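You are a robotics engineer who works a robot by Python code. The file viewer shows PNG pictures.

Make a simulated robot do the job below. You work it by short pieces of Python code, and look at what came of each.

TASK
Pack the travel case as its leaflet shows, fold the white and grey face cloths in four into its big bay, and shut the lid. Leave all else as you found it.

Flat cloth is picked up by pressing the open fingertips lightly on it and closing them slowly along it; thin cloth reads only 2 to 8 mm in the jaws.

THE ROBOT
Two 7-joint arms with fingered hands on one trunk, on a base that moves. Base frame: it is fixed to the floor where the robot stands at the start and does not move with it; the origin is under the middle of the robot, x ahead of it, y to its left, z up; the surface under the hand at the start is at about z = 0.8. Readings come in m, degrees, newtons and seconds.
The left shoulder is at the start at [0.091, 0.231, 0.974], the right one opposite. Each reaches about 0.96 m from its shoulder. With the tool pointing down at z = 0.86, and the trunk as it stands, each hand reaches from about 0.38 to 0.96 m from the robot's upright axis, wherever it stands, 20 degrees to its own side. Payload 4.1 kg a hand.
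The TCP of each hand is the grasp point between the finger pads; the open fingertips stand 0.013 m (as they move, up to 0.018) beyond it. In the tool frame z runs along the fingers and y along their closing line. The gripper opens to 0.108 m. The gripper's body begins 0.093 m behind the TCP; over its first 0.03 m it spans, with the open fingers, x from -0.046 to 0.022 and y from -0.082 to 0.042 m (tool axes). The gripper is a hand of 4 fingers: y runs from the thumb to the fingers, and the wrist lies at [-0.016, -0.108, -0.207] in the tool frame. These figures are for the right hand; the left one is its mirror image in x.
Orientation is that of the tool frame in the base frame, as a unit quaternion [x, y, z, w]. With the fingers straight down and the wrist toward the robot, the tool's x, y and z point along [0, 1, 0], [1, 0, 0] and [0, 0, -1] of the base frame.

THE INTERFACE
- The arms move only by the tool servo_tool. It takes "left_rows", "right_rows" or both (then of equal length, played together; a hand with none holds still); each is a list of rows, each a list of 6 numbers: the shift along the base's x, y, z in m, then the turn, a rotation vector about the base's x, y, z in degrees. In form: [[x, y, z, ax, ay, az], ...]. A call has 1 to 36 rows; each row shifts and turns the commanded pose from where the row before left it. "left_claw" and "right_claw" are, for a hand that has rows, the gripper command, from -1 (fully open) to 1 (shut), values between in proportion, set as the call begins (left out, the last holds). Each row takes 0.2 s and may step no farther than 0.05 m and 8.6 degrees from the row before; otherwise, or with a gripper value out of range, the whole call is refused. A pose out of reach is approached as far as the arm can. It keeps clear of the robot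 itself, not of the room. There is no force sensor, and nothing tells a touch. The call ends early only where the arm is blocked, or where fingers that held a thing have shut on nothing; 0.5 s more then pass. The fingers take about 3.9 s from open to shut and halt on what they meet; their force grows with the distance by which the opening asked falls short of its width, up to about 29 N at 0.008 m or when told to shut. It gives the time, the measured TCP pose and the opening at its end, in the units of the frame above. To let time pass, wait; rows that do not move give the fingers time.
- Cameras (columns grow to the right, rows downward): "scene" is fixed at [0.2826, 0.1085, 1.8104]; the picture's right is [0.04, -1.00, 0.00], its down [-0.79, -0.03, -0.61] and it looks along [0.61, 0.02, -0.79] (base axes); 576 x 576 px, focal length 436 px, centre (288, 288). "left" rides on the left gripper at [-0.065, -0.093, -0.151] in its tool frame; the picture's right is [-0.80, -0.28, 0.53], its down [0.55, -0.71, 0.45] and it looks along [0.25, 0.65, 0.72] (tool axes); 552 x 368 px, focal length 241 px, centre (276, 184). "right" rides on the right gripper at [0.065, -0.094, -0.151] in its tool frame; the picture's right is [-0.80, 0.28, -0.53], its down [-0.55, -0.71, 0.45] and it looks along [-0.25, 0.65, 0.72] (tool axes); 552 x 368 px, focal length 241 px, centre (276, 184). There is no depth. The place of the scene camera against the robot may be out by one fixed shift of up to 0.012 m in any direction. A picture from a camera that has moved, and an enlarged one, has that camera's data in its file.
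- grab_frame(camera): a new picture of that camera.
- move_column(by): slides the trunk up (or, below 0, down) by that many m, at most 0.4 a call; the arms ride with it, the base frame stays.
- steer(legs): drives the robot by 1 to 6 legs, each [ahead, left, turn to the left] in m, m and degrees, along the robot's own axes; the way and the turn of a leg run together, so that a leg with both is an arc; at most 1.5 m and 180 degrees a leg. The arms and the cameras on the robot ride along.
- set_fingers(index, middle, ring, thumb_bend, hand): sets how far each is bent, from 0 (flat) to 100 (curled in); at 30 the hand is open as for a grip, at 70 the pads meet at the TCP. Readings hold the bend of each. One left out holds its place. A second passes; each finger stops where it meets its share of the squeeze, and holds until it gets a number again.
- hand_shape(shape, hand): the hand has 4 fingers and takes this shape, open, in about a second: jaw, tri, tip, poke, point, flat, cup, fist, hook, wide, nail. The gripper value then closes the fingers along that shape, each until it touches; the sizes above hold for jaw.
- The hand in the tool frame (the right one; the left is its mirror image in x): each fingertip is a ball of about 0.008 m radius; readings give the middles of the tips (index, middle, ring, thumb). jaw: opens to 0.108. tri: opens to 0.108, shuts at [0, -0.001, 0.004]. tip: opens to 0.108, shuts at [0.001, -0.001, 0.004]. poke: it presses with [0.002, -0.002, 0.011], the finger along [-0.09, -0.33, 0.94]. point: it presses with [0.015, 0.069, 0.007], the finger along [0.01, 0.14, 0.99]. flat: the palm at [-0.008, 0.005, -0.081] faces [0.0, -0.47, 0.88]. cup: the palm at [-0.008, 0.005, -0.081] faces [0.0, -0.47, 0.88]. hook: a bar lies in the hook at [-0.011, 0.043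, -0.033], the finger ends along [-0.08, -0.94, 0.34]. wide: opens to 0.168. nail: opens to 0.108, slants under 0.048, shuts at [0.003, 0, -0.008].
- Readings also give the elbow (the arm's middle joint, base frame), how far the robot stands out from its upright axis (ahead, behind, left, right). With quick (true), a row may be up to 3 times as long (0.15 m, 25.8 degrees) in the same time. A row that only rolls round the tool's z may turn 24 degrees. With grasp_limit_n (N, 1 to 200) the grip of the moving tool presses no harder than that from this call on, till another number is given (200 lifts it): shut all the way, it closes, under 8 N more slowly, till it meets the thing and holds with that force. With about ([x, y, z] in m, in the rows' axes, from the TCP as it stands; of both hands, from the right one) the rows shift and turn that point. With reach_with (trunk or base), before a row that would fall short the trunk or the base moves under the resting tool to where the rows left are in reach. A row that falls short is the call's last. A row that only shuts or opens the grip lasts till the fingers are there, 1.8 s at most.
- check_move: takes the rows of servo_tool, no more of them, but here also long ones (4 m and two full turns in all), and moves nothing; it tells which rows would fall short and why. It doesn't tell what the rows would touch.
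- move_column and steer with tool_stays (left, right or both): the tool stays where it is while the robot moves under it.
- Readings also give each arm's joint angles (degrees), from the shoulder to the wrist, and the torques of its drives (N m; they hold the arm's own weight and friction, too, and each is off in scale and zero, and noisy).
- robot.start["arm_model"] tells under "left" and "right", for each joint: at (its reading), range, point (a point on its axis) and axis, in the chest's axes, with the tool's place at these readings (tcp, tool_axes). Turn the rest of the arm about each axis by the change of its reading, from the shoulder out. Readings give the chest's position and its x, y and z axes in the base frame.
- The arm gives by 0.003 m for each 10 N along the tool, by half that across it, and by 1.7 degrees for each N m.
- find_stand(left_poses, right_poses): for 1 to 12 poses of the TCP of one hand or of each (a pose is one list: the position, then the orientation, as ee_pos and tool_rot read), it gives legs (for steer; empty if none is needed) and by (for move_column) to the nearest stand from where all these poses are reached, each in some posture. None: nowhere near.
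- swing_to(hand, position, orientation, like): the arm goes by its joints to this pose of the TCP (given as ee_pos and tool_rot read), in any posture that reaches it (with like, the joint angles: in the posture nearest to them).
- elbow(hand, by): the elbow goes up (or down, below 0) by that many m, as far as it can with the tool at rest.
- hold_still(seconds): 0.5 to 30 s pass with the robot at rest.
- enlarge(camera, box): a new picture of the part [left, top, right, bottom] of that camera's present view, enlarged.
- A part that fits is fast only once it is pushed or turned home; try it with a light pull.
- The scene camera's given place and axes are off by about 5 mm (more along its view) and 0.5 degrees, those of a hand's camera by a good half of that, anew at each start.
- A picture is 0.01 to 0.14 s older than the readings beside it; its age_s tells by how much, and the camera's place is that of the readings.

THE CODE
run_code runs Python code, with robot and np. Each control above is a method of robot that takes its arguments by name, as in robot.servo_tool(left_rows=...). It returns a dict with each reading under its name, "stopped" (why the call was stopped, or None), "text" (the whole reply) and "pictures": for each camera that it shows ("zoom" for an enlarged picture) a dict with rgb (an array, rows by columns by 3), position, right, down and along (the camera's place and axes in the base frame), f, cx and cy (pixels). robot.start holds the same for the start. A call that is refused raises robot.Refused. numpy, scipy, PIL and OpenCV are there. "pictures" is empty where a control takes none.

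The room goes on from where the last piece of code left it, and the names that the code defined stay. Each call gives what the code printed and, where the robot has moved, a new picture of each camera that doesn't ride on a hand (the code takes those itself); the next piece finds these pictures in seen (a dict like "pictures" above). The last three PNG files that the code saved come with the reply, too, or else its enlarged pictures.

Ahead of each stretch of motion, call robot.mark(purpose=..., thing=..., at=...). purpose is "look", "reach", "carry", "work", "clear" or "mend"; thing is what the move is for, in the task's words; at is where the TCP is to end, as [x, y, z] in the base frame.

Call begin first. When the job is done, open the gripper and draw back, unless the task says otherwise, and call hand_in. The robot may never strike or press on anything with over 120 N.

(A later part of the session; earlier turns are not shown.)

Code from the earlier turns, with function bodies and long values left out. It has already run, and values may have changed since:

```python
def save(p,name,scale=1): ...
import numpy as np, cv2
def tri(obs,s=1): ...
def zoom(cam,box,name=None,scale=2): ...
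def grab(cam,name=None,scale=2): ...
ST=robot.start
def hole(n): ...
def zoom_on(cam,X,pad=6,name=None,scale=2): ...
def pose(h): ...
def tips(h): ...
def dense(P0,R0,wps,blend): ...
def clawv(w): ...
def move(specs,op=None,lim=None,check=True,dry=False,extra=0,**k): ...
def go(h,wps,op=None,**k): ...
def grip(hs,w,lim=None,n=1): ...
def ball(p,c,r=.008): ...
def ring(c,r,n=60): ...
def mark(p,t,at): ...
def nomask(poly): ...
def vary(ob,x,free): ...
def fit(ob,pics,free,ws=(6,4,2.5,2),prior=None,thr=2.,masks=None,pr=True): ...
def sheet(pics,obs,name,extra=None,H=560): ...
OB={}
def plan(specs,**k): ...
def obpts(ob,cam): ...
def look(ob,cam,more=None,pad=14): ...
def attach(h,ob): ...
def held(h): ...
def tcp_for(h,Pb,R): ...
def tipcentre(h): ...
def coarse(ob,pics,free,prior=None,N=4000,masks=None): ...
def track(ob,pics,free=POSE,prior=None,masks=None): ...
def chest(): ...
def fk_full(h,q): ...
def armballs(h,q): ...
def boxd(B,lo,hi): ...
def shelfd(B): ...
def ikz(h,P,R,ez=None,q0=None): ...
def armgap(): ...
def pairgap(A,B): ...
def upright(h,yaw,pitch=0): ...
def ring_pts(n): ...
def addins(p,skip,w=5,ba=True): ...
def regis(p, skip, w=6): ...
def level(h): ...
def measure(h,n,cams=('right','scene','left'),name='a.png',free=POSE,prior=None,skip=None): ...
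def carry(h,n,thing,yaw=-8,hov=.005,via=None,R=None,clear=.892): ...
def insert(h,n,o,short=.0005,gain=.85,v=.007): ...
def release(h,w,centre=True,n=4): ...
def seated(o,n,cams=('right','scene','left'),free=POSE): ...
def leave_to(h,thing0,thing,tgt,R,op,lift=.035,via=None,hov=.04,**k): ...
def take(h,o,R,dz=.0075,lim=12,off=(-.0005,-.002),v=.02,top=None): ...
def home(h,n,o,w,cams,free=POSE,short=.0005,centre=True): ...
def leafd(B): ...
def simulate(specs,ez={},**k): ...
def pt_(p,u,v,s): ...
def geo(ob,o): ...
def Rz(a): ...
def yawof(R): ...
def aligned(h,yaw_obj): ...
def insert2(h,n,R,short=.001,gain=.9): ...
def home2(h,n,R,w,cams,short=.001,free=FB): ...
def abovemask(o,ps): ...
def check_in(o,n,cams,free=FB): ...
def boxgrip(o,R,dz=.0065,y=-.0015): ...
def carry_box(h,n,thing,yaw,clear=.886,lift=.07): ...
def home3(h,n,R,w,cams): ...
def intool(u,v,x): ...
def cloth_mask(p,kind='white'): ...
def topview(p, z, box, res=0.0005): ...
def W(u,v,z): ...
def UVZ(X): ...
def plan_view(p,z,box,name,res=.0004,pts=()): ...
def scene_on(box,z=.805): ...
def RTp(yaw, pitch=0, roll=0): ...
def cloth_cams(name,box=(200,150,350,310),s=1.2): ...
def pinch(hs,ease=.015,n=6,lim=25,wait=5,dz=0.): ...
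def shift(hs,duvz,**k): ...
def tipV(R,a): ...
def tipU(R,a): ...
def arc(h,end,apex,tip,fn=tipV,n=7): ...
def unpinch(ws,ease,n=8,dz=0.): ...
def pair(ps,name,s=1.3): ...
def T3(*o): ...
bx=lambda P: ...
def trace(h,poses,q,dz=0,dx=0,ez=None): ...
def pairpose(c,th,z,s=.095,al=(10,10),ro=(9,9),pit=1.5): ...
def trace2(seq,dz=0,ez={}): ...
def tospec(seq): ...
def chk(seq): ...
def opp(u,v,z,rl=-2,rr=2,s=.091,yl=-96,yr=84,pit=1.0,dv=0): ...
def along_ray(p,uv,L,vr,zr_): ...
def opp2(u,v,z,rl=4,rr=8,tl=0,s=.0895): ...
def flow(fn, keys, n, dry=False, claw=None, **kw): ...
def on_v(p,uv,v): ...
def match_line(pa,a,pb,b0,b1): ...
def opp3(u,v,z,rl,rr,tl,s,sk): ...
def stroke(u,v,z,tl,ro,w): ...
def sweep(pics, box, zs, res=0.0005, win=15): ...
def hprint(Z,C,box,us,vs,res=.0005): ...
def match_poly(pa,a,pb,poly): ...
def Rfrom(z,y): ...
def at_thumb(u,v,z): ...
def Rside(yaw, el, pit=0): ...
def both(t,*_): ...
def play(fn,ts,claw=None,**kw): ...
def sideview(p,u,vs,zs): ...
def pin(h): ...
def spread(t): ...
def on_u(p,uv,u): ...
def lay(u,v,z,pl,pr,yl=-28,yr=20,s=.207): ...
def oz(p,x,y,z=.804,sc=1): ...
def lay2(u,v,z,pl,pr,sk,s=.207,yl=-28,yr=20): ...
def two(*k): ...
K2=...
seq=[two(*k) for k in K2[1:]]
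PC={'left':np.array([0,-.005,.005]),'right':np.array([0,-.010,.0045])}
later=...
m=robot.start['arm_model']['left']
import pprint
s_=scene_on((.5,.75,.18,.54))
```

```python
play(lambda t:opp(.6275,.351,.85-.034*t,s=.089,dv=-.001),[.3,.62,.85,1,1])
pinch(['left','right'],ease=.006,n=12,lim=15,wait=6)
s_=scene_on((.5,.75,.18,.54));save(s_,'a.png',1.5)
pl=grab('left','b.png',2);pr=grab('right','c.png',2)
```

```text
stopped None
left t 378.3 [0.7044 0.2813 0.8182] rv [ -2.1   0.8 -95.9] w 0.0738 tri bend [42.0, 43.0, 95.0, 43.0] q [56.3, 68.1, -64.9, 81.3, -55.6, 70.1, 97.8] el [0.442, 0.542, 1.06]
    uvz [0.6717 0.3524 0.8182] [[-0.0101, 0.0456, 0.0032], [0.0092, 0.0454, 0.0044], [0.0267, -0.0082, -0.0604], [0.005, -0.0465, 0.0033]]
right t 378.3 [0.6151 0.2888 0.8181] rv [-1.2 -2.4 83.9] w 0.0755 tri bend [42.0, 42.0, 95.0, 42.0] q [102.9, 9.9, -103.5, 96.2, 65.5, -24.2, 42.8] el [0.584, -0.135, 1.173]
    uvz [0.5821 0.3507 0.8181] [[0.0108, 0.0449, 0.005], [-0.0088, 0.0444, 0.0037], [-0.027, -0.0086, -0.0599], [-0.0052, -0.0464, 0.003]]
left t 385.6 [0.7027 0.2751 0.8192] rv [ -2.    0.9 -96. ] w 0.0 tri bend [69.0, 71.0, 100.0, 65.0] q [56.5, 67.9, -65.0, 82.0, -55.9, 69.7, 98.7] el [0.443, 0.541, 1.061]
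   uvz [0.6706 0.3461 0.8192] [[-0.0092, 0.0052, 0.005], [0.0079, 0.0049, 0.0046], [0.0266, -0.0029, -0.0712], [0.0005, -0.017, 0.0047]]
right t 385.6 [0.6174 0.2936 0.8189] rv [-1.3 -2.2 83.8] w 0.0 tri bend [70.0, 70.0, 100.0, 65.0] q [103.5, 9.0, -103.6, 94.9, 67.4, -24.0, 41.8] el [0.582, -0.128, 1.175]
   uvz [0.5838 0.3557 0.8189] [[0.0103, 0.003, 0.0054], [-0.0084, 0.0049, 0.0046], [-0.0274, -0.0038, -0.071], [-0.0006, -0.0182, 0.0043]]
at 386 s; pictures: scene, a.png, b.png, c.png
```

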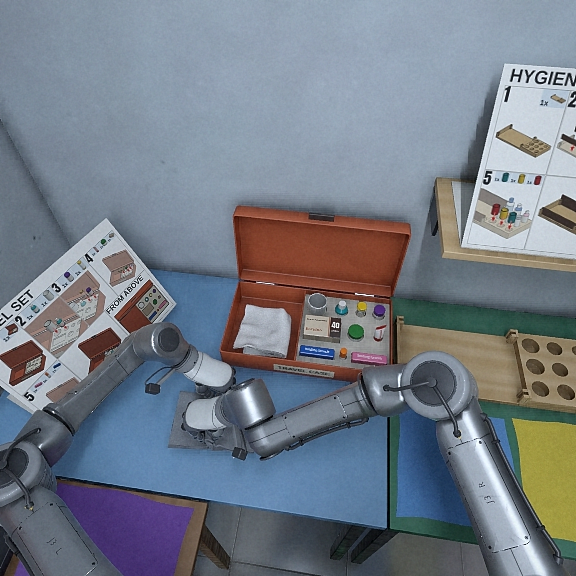

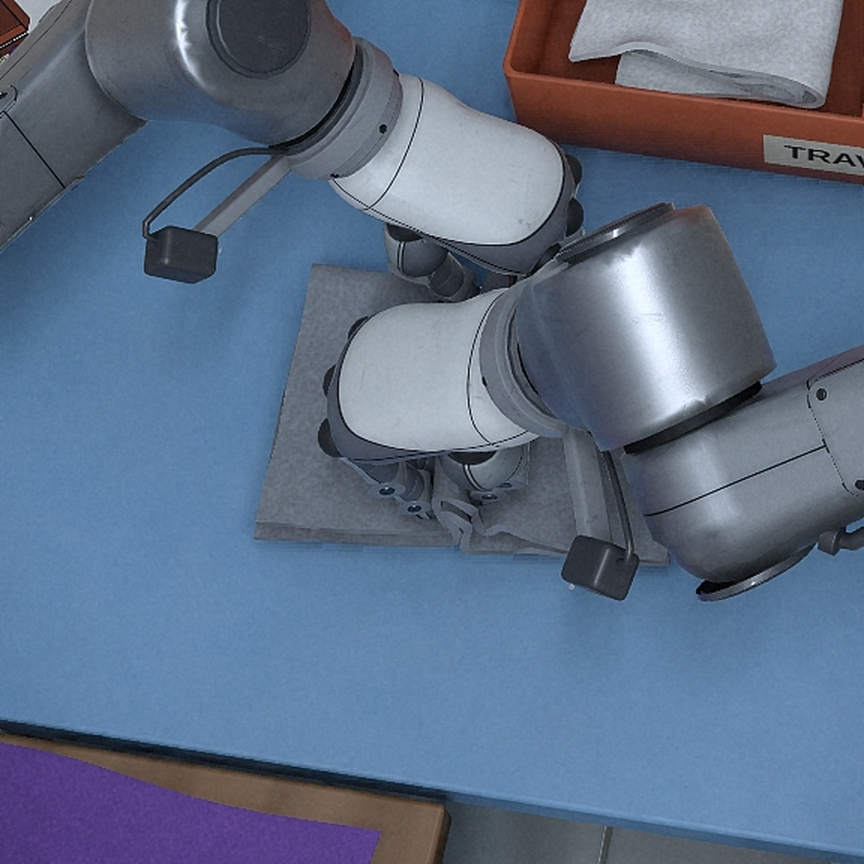

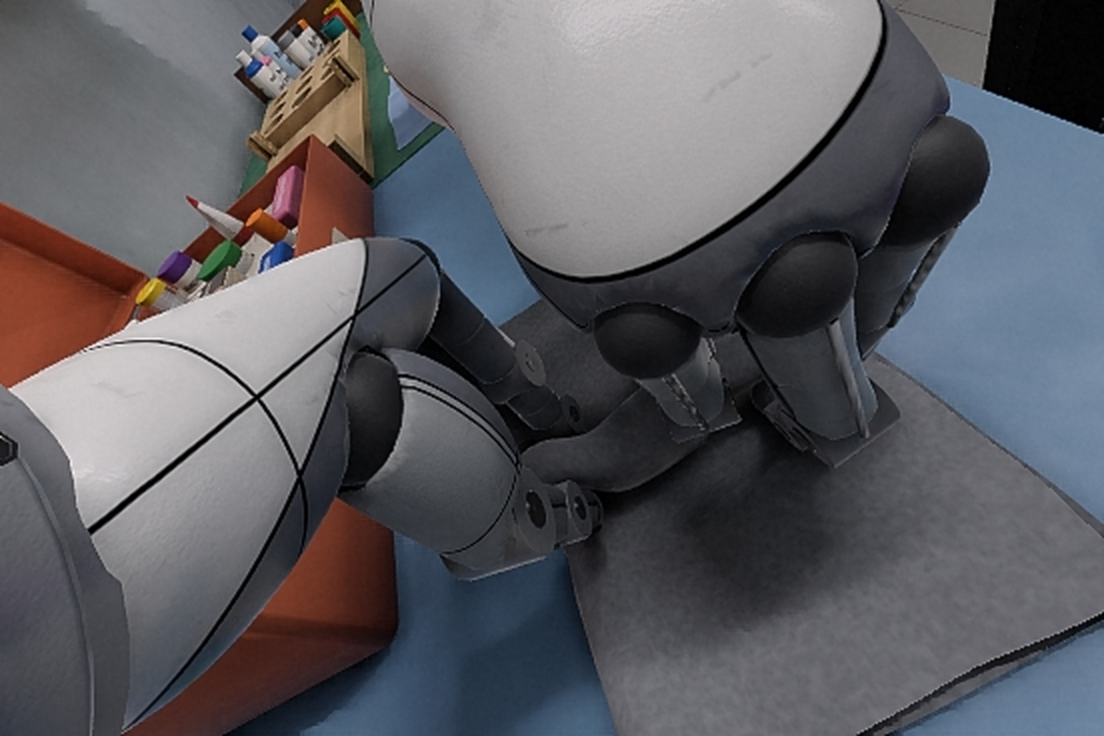

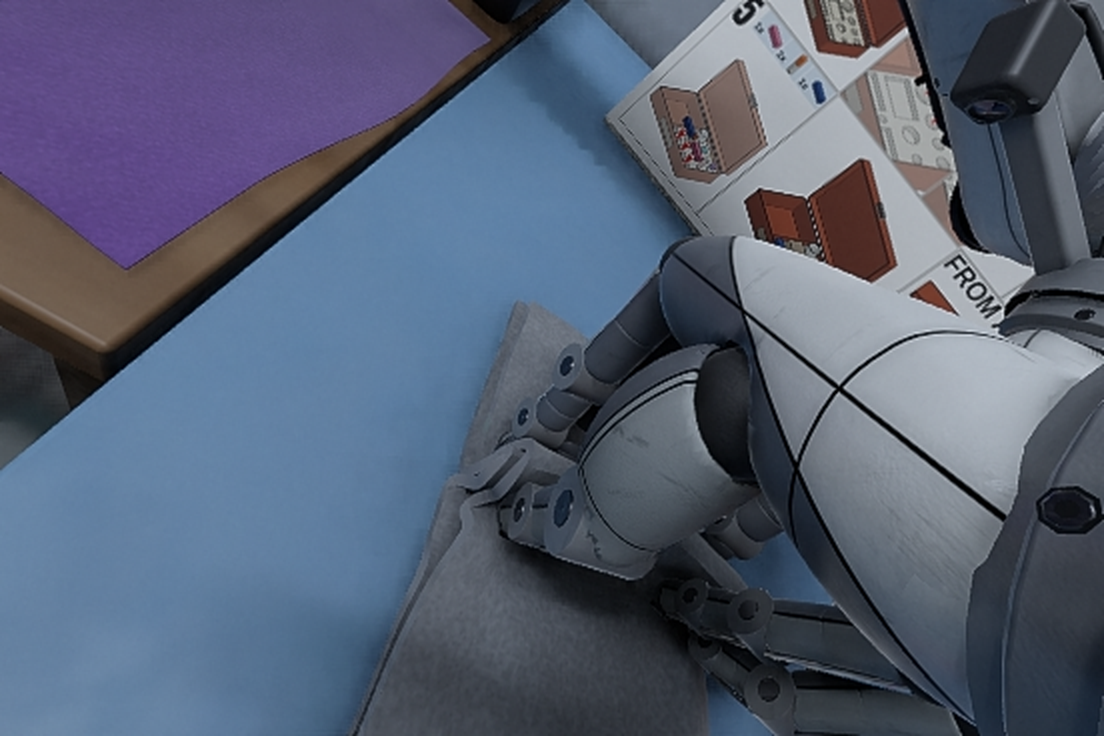

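```python
print('L near',oz(s_,255,539,.804,1.5),'L far',oz(s_,313,265,.81,1.5),'R near',oz(s_,669,565,.804,1.5))
for h in PC:
    t=np.array(ST[h+'_fingertips']);PC[h]=np.array([0,((t[0,1]+t[1,1])/2+t[3,1])/2,.005])
    P,R=pose(h);print(h,PC[h],UVZ(P+R@PC[h]))
mark('carry','grey face cloth',W(.875,.25,.875))
flow(opp2,[(.6275,.351,.814,-2,2,0,.088),(.632,.352,.88,1,5,0,.0885),(.66,.36,.97,4,8,0,.089)],12)
s_=scene_on((.55,.80,.22,.50),z=.88);save(s_,'a.png',1.5)
pl=grab('left','b.png',2);pr=grab('right','c.png',2)
```

```text
L near [0.5493 0.4379 0.804 ] L far [0.6835 0.4491 0.81  ] R near [0.5653 0.2442 0.804 ]
left [ 0.    -0.006  0.005] [0.6704 0.352  0.8141]
right [ 0.     -0.0071  0.005 ] [0.584  0.3486 0.8138]
stopped None
left t 388.5 [0.7367 0.2793 0.9724] rv [  1.8  -4.  -95.9] w 0.0 tri bend [69.0, 71.0, 100.0, 65.0] q [68.7, 71.2, -60.6, 79.7, -52.7, 78.7, 103.1] el [0.453, 0.537, 1.127]
    uvz [0.704  0.3537 0.9724] [[-0.0092, 0.0052, 0.005], [0.0099, 0.0054, 0.0051], [0.0266, -0.0029, -0.0712], [0.0005, -0.017, 0.0047]]
right t 388.5 [0.6492 0.3022 0.973 ] rv [-5.6 -6.7 83.8] w 0.0 tri bend [70.0, 70.0, 100.0, 65.0] q [118.0, 14.5, -95.5, 94.0, 91.5, -29.9, 24.8] el [0.552, -0.132, 1.283]
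    uvz [0.6146 0.3675 0.973 ] [[0.0103, 0.003, 0.0054], [-0.0084, 0.0049, 0.0046], [-0.0274, -0.0038, -0.071], [-0.0006, -0.0182, 0.0043]]
at 390 s; pictures: scene, a.png, b.png, c.png
```

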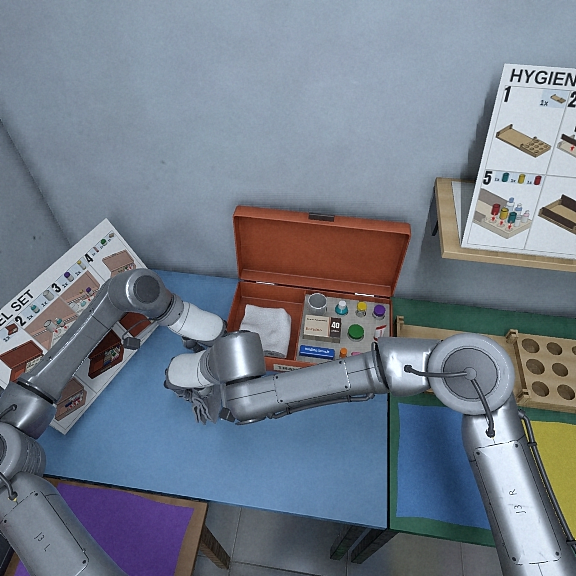

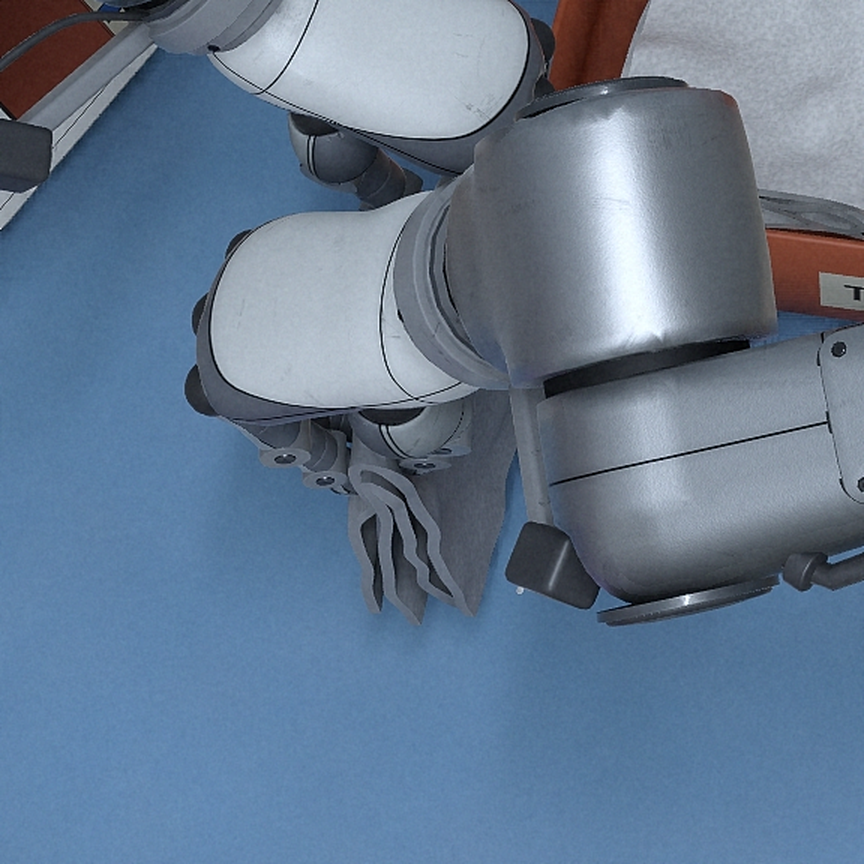

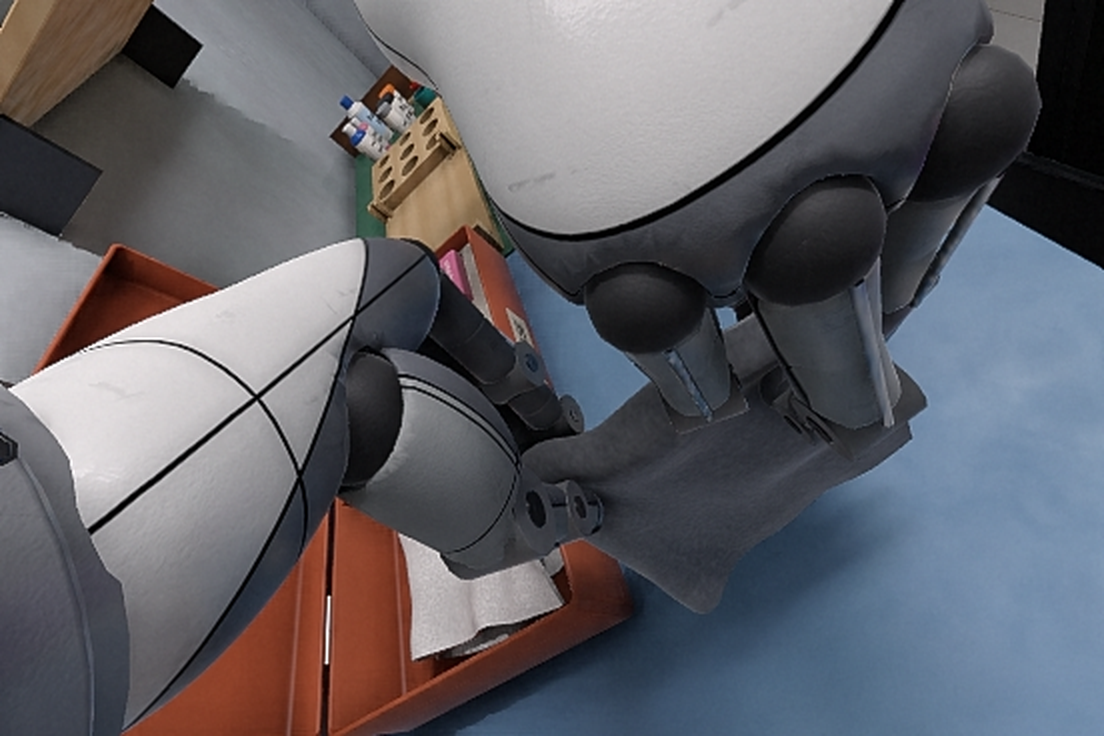

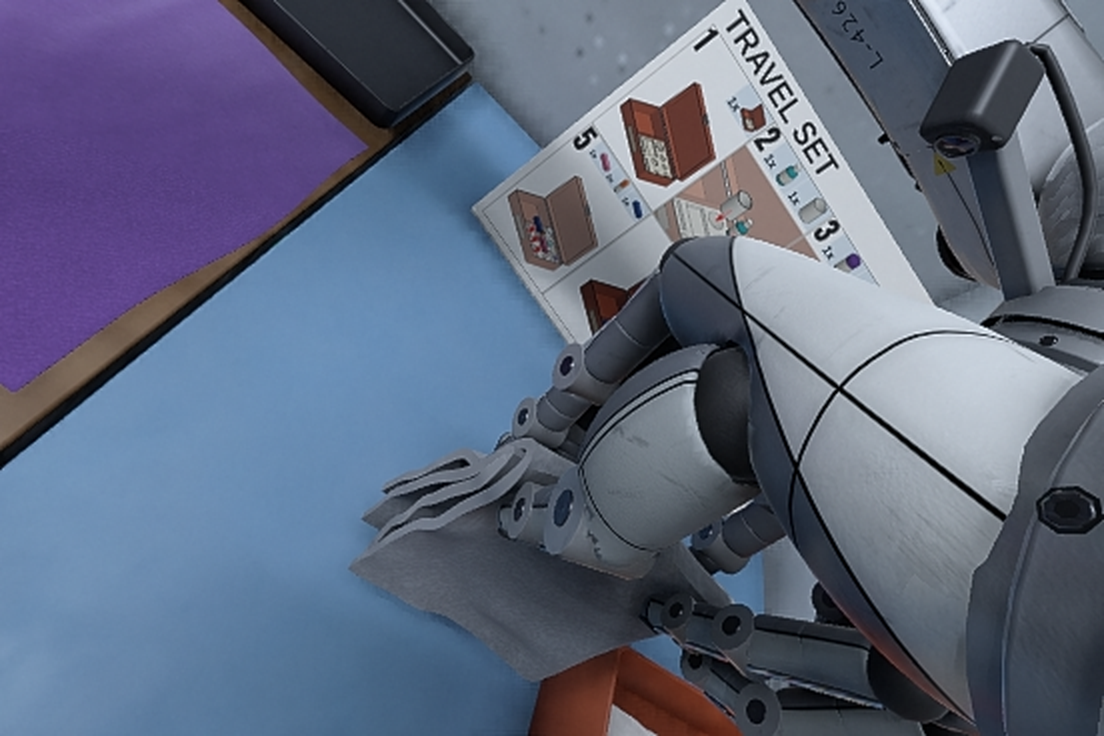

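```python
zr_=zoom('right',[160,205,280,305],'a.png',1.6)
zs_=zoom('scene',[180,385,230,435],'b.png',1.4)
zw_=scene_on((.76,1.0,.16,.38),z=.83);plan_view(zw_,.825,(.75,1.01,.15,.40),'c.png')
print(zr_['rgb'].shape)
```

```text
(368, 552, 3)
at 390 s; pictures: a.png, b.png, c.png
```

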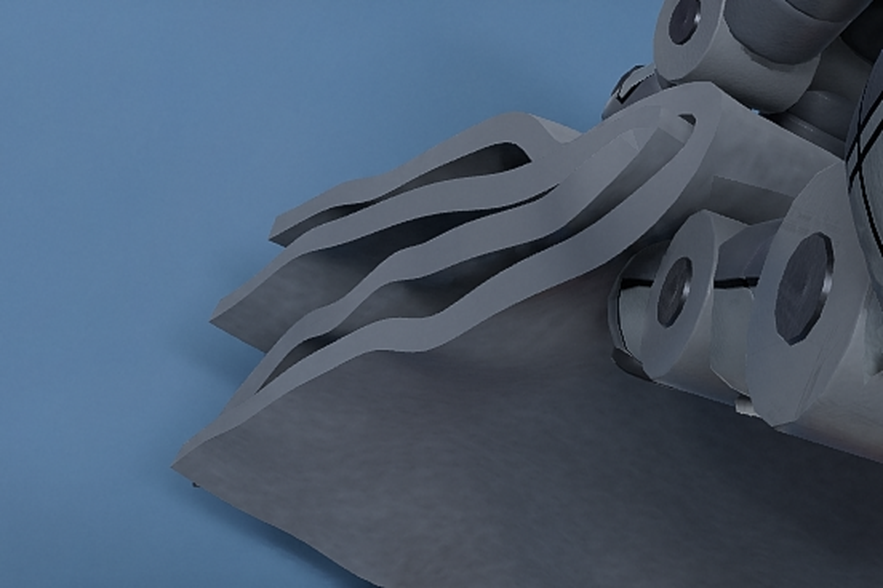

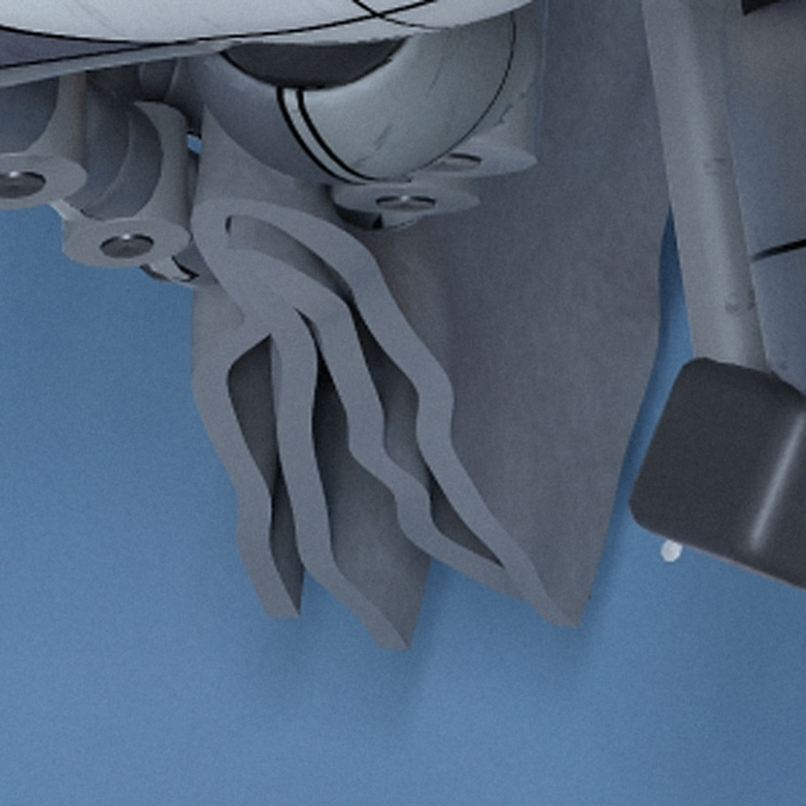

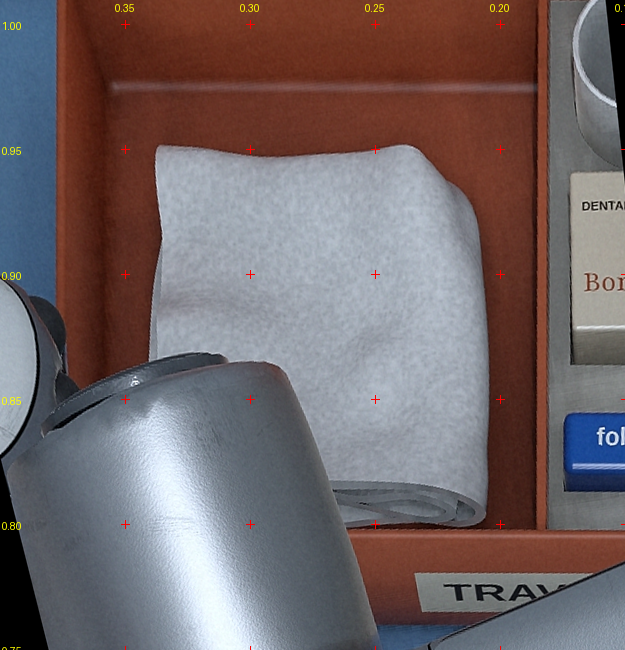

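```python
for nm,a_,b_ in [('left outer',(269,239),(270,615)),('left inner',(210,321),(408,648)),('right outer',(171,466),(578,627)),('apex',(700,84),(205,205))]:
    X=tri([(zr_,a_[0]/1.6,a_[1]/1.6),(zs_,b_[0]/1.4,b_[1]/1.4)]);print(nm,UVZ(X[0]),X[1])
print('far right corner',match_line(pr,(535/2,682/2),s_,(505/1.5,480/1.5),(525/1.5,380/1.5)))
for z_ in(.85,.86,.87): print(z_,'far R',oz(pr,535,682,z_,2),'far L',oz(pl,708,613,z_,2),'near L',oz(pl,912,440,z_,2))
```

```text
left outer [0.5943 0.3749 0.8591] [0.4, 0.4]
left inner [0.5884 0.3523 0.8733] [0.5, 0.5]
right outer [0.5947 0.331  0.8724] [0.8, 0.8]
apex [0.5973 0.3637 0.9888] [1.2, 1.2]
far right corner (array([0.5733, 0.291 , 1.0566]), [4.9, 4.9])
0.85 far R [0.7302 0.3307 0.85  ] far L [0.7136 0.3955 0.85  ] near L [0.5888 0.3694 0.85  ]
0.86 far R [0.7225 0.3285 0.86  ] far L [0.7105 0.3975 0.86  ] near L [0.5903 0.3724 0.86  ]
0.87 far R [0.7149 0.3264 0.87  ] far L [0.7074 0.3994 0.87  ] near L [0.5919 0.3753 0.87  ]
at 390 s; pictures: none, as the robot has not moved
```

```python
K3=[(.66,.36,.97,4,8,0,.089),(.73,.392,.99,7,11,14,.089),(.82,.41,.99,10,14,27,.089),(.868,.408,.975,12,16,30,.089)]
_=trace2([opp2(*k) for k in K3[1:]]+[opp2(.87,.36,.94,11,15,26,.089),opp2(.872,.31,.91,11,15,20,.089),opp2(.872,.255,.875,10,14,10,.089)])
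flow(opp2,K3,16)
s_=scene_on((.76,1.0,.2,.48),z=.88);save(s_,'a.png',1.5)
pl=grab('left','b.png',2);pr=grab('right','c.png',2)
```

```text
0 L [ 81.  63. -67.  63. -64.  86.  99.] 0.0 R [112.  15. -96.  86.  81. -19.  25.] 0.0 gap 0.017 leaf 0.168 shelf 0.201
1 L [ 89.  48. -74.  37. -74.  88.  87.] 0.0 R [104.  13. -93.  72.  89.  -8.   7.] 0.0 gap 0.016 leaf 0.179 shelf 0.172
2 L [ 92.  35. -77.  13. -76.  88.  74.] 0.0 R [ 94.   9. -78.  60. 100. -16. -21.] 0.0 gap 0.016 leaf 0.173 shelf 0.17
3 L [ 89.  34. -75.  17. -74.  85.  79.] 0.0 R [ 93.  15. -82.  68.  99. -16. -18.] 0.0 gap 0.016 leaf 0.184 shelf 0.151
4 L [ 86.  32. -72.  20. -71.  82.  83.] 0.0 R [ 93.  20. -87.  74.  97. -18. -15.] 0.0 gap 0.016 leaf 0.196 shelf 0.141
5 L [ 82.  28. -68.  19. -66.  80.  82.] 0.0 R [ 93.  23. -90.  77.  98. -25. -17.] 0.0 gap 0.016 leaf 0.195 shelf 0.136
stopped None
left t 393.9 [0.951  0.3056 0.9761] rv [ 33.1  12.1 -96.7] w 0.0 tri bend [70.0, 71.0, 100.0, 65.0] q [91.5, 36.5, -76.0, 15.2, -76.7, 87.9, 75.0] el [0.589, 0.319, 1.165]
    uvz [0.9144 0.402  0.9761] [[-0.009, 0.0041, 0.0048], [0.01, 0.004, 0.004], [0.0266, -0.0029, -0.0712], [0.0011, -0.018, 0.0042]]
right t 393.9 [0.8624 0.3251 0.9816] rv [  9.5 -35.8  77.5] w 0.0 tri bend [69.0, 68.0, 100.0, 66.0] q [95.2, 9.2, -78.9, 60.8, 100.0, -16.1, -19.9] el [0.589, -0.142, 1.134]
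    uvz [0.8243 0.4123 0.9816] [[0.0092, 0.0049, 0.0052], [-0.0058, 0.0056, 0.0057], [-0.0274, -0.0038, -0.071], [0.0007, -0.0154, 0.0034]]
at 396 s; pictures: scene, a.png, b.png, c.png
```

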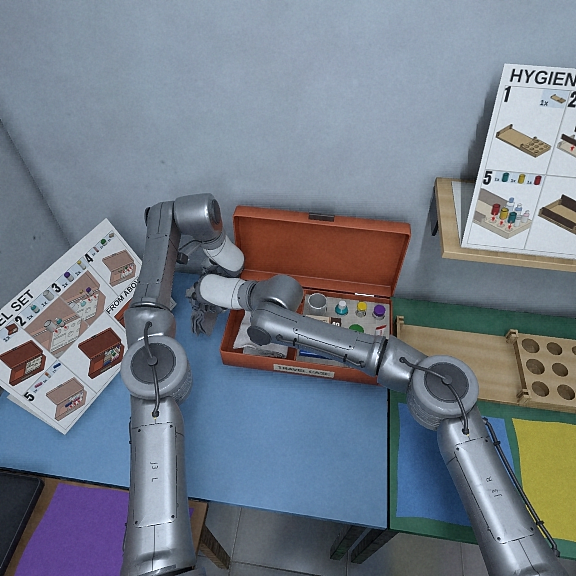

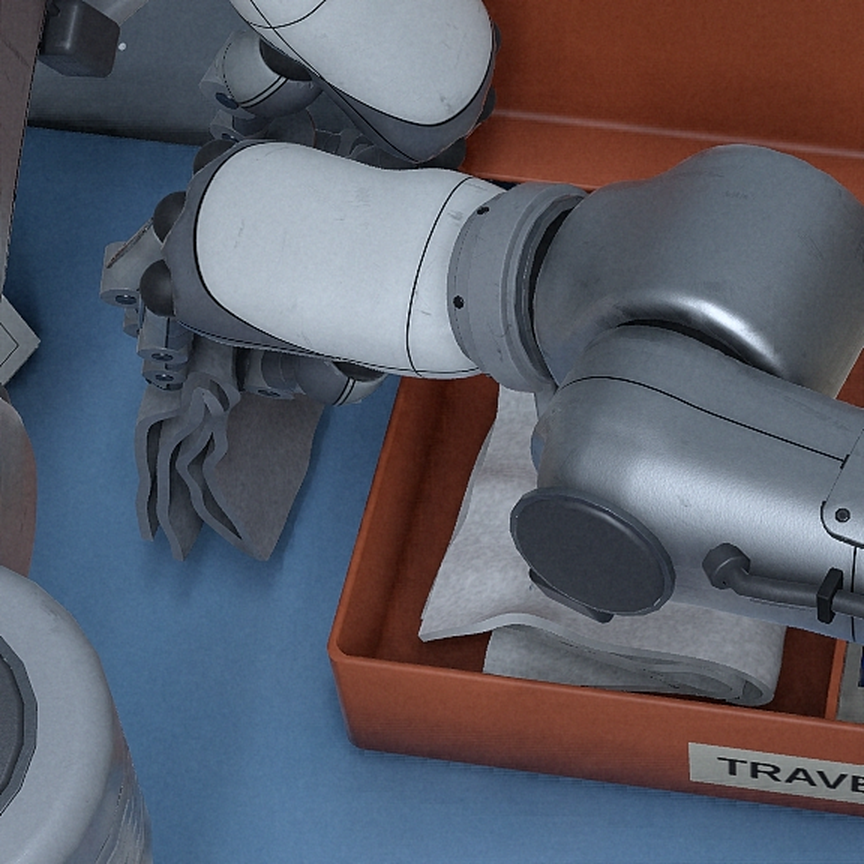

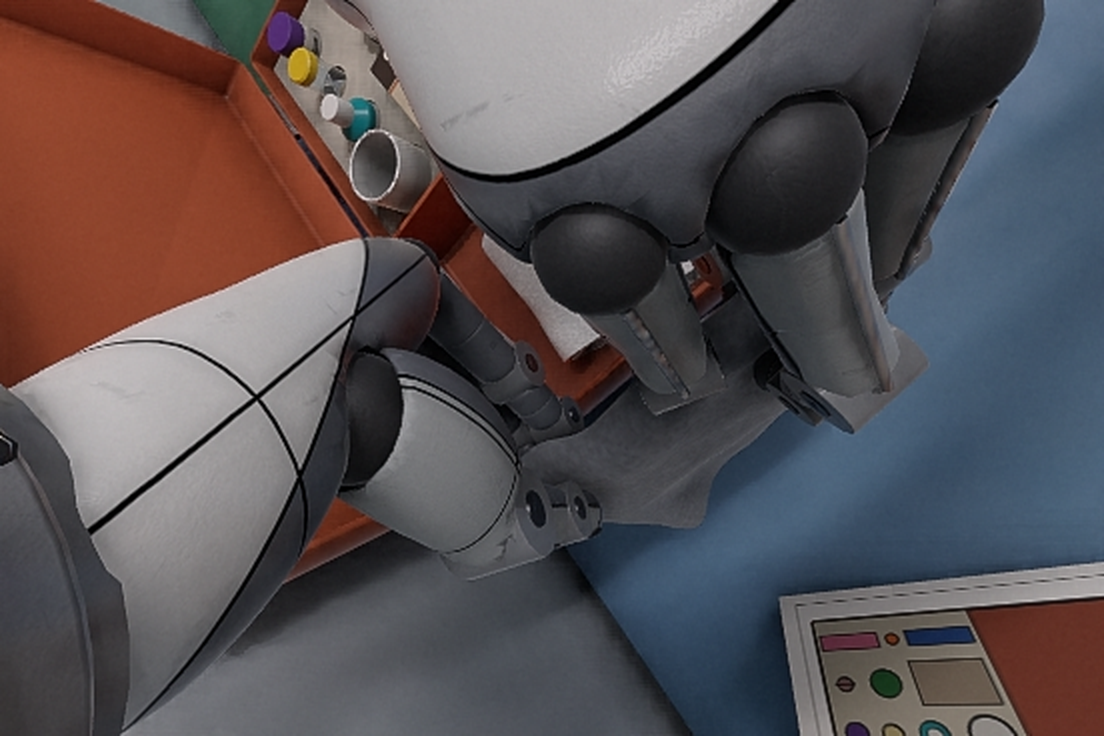

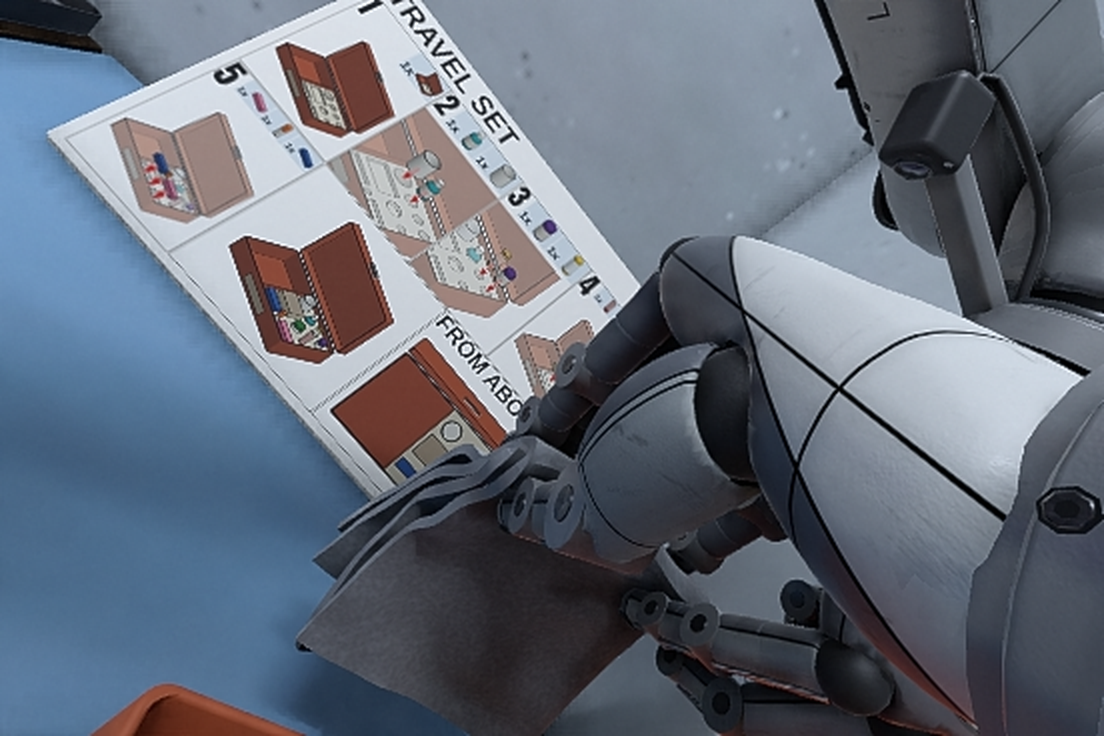

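```python
for nm,a_,b_ in [('right outer',(297,643),(268,560)),('left inner',(313,559),(180,560))]:
    X=tri([(pr,a_[0]/2,a_[1]/2),(s_,b_[0]/1.5,b_[1]/1.5)]);print(nm,UVZ(X[0]),X[1])
K4=[(.868,.408,.975,12,16,30,.089),(.871,.392,.952,12,16,29,.089),(.874,.355,.932,12,16,26,.089),(.875,.31,.908,11,15,20,.089),(.875,.262,.88,11,14,11,.089)]
flow(opp2,K4,16)
s_=scene_on((.76,1.0,.16,.42),z=.86);save(s_,'a.png',1.5)
pl=grab('left','b.png',2);pr=grab('right','c.png',2)
```

```text
right outer [0.8129 0.3987 0.8651] [0.4, 0.4]
left inner [0.8034 0.4287 0.8729] [0.2, 0.2]
stopped None
left t 399.8 [0.9388 0.1583 0.8842] rv [ 16.8  -1.4 -96.4] w 0.0 tri bend [70.0, 71.0, 100.0, 65.0] q [81.7, 31.2, -67.6, 24.6, -68.0, 78.3, 85.0] el [0.594, 0.306, 1.094]
    uvz [0.9175 0.2542 0.8842] [[-0.009, 0.0041, 0.0048], [0.0098, 0.0043, 0.0054], [0.0266, -0.0029, -0.0712], [0.0001, -0.0169, 0.0044]]
right t 399.8 [0.851  0.18   0.8869] rv [ -2.5 -20.3  82.1] w 0.0 tri bend [70.0, 70.0, 100.0, 69.0] q [95.0, 23.5, -92.1, 78.1, 98.6, -21.9, -15.7] el [0.599, -0.235, 1.155]
    uvz [0.8279 0.2668 0.8869] [[0.0092, 0.0044, 0.0053], [-0.0072, 0.005, 0.006], [-0.0274, -0.0038, -0.071], [-0.0006, -0.017, 0.0055]]
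at 401 s; pictures: scene, a.png, b.png, c.png
```

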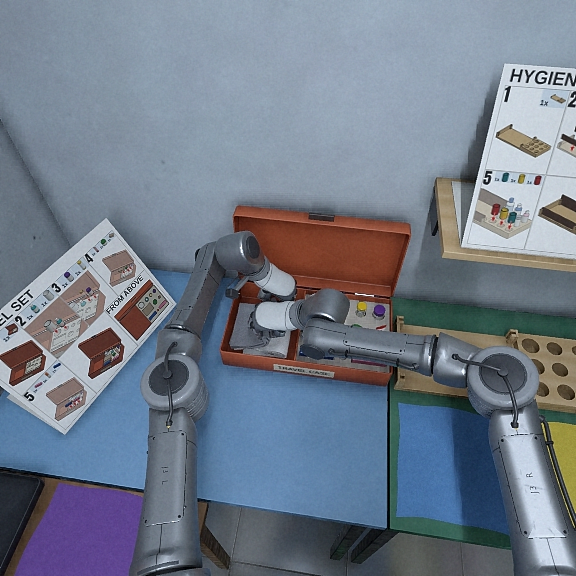

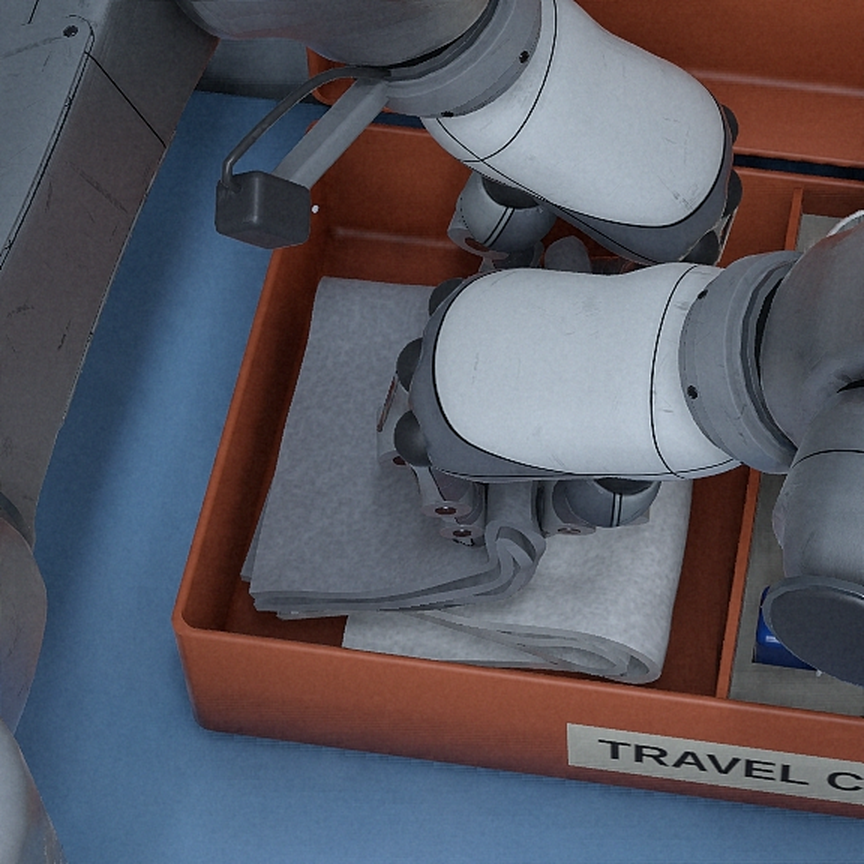

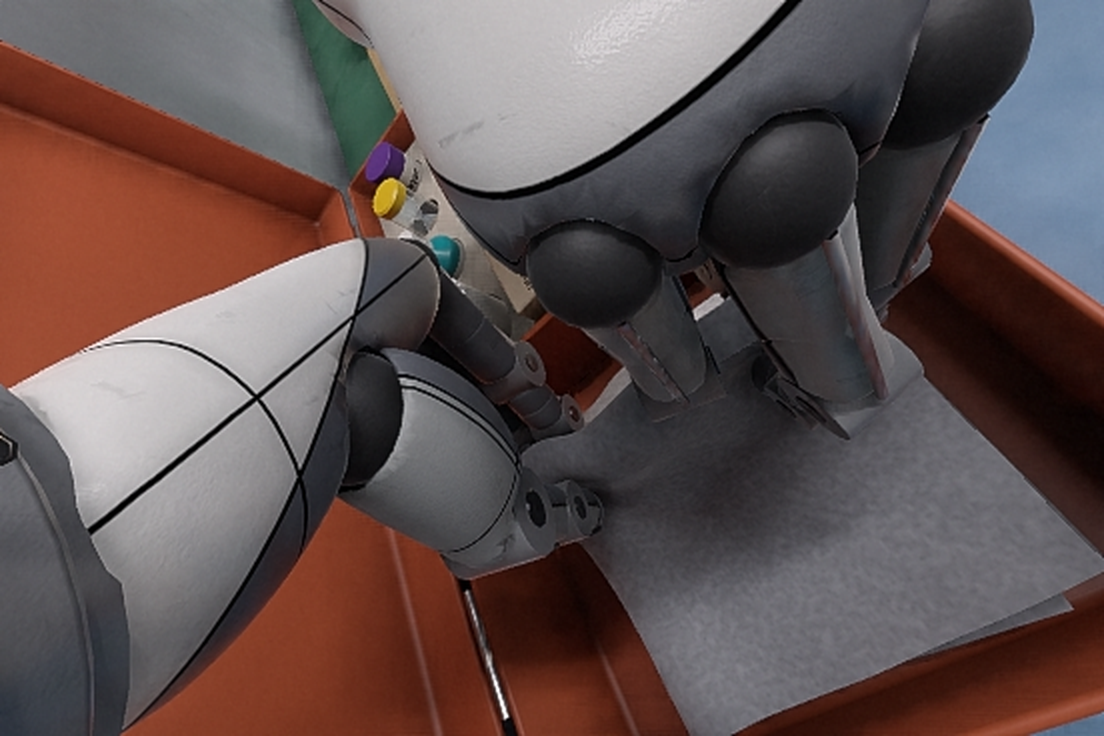

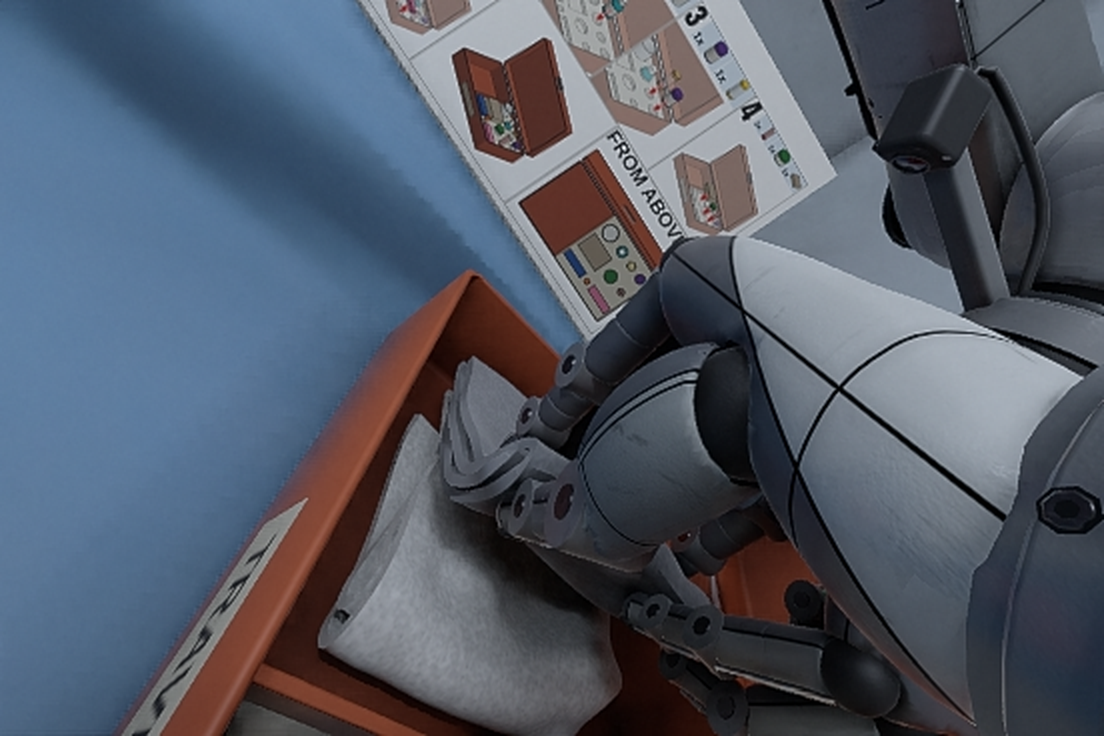

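```python
zs_=zoom_on('scene',np.array([W(u,v,.85) for u in(.785,.85) for v in(.235,.365)]),pad=1);save(zs_,'a.png',1.5)
zl_=zoom('left',[440,250,552,345],'b.png',1.5)
zr_=zoom('right',[195,165,295,265],'c.png',1.5)
print('near left top',match_line(s_,(250/1.5,590/1.5),pr,(465/2,360/2),(480/2,355/2)))
print('far left top',oz(s_,320,278,.843,1.5),oz(pl,700,740,.843,2))
print('lower half corner',match_line(s_,(241/1.5,573/1.5),pl,(1060/2,595/2),(1073/2,608/2)))
print({k:(OB[k] if not isinstance(OB[k],dict) else {a:b for a,b in OB[k].items() if np.size(b)<8}) for k in OB})
```

```text
near left top (array([0.8071, 0.3495, 0.8418]), [0.0, 0.0])
far left top [0.9405 0.353  0.843 ] [0.9384 0.3519 0.843 ]
lower half corner (array([0.8204, 0.357 , 0.8293]), [0.0, 0.0])
{'mw': {'kind': 'lathe', 'P': array([ 0.9525, -0.0067,  0.8162]), 'd': array([0.0172, 0.0092, 0.0673, 0.0382, 0.0103, 0.0519]), 'f': <function <lambda> at 0x7f4c91c2fc40>, 'cvis': {}}, 'cup': {'kind': 'lathe', 'P': array([0.9591, 0.0569, 0.8214]), 'd': array([0.0249, 0.06  , 0.0228]), 'f': <function <lambda> at 0x7f4c91c2fce0>, 'cvis': {}}, 'yel': {'kind': 'lathe', 'P': array([ 0.9477, -0.0574,  0.8206]), 'd': array([0.0128, 0.061 , 0.0531, 0.0068, 0.012 ]), 'f': <function <lambda> at 0x7f4c91ccbec0>, 'cvis': {}}, 'pur': {'kind': 'lathe', 'P': array([ 0.9428, -0.1032,  0.8328]), 'd': array([0.0148, 0.0454, 0.0324, 0.0033]), 'f': <function <lambda> at 0x7f4c91ccbd80>, 'cvis': {}}, 'tube': {'kind': 'tube', 'P': array([ 0.8757, -0.0981,  0.8357]), 'd': array([0.0105, 0.065 , 0.0233, 0.0578, 0.0202, 0.0147]), 'cvis': {}}, 'grn': {'kind': 'lathe', 'P': array([ 0.8816, -0.0413,  0.8402]), 'd': array([0.0198, 0.0295, 0.018 , 0.0029]), 'f': <function <lambda> at 0x7f4c91ccaac0>, 'cvis': {}}, 'box': {'kind': 'box', 'P': array([0.8891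, 0.0431, 0.8396]), 'd': array([0.0462, 0.0303, 0.0313]), 'b': 0.0015, 'cvis': {(np.float64(0.54), np.float64(-0.196), np.float64(1.129)): array([-0.275 ,  0.3251,  0.2864]), (np.float64(0.785), np.float64(-0.032), np.float64(1.011)): array([-0.0856,  0.0968,  0.1703])}}, 'blu': {'kind': 'box', 'P': array([0.8217, 0.0568, 0.8389]), 'd': array([0.0429, 0.0116, 0.0229]), 'b': 0.003, 'cvis': {(np.float64(0.737), np.float64(0.131), np.float64(1.049)): array([0.0673, 0.0883, 0.2107]), (np.float64(0.59), np.float64(0.319), np.float64(1.109)): array([0.2418, 0.2517, 0.271 ])}}, 'pnk': {'kind': 'box', 'P': array([ 0.81  , -0.0705,  0.8411]), 'd': array([0.0428, 0.0118, 0.0227]), 'b': 0.003, 'cvis': {(np.float64(0.728), np.float64(0.001), np.float64(1.013)): array([-0.0633, -0.0903,  0.1721]), (np.float64(0.281), np.float64(0.104), np.float64(1.803)): array([-0.1223, -0.5537,  0.9569]), (np.float64(0.59), np.float64(0.319), np.float64(1.108)): array([-0.3677, -0.2562,  0.2675]), (np.float64(0.727), np.float64(0.001), np.float64(1.036)): array([-0.0636, -0.0896,  0.1947]), (np.float64(0.589), np.float64(0.32), np.float64(1.108)): array([-0.3688, -0.2555,  0.2665])}}, 'org': {'kind': 'lathe', 'P': array([ 0.815 , -0.0062,  0.828 ]), 'd': array([0.0084, 0.0508, 0.0294, 0.0035]), 'f': <function <lambda> at 0x7f4c91cc96c0>, 'cvis': {}}}
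at 401 s; pictures: a.png, b.png, c.png
```

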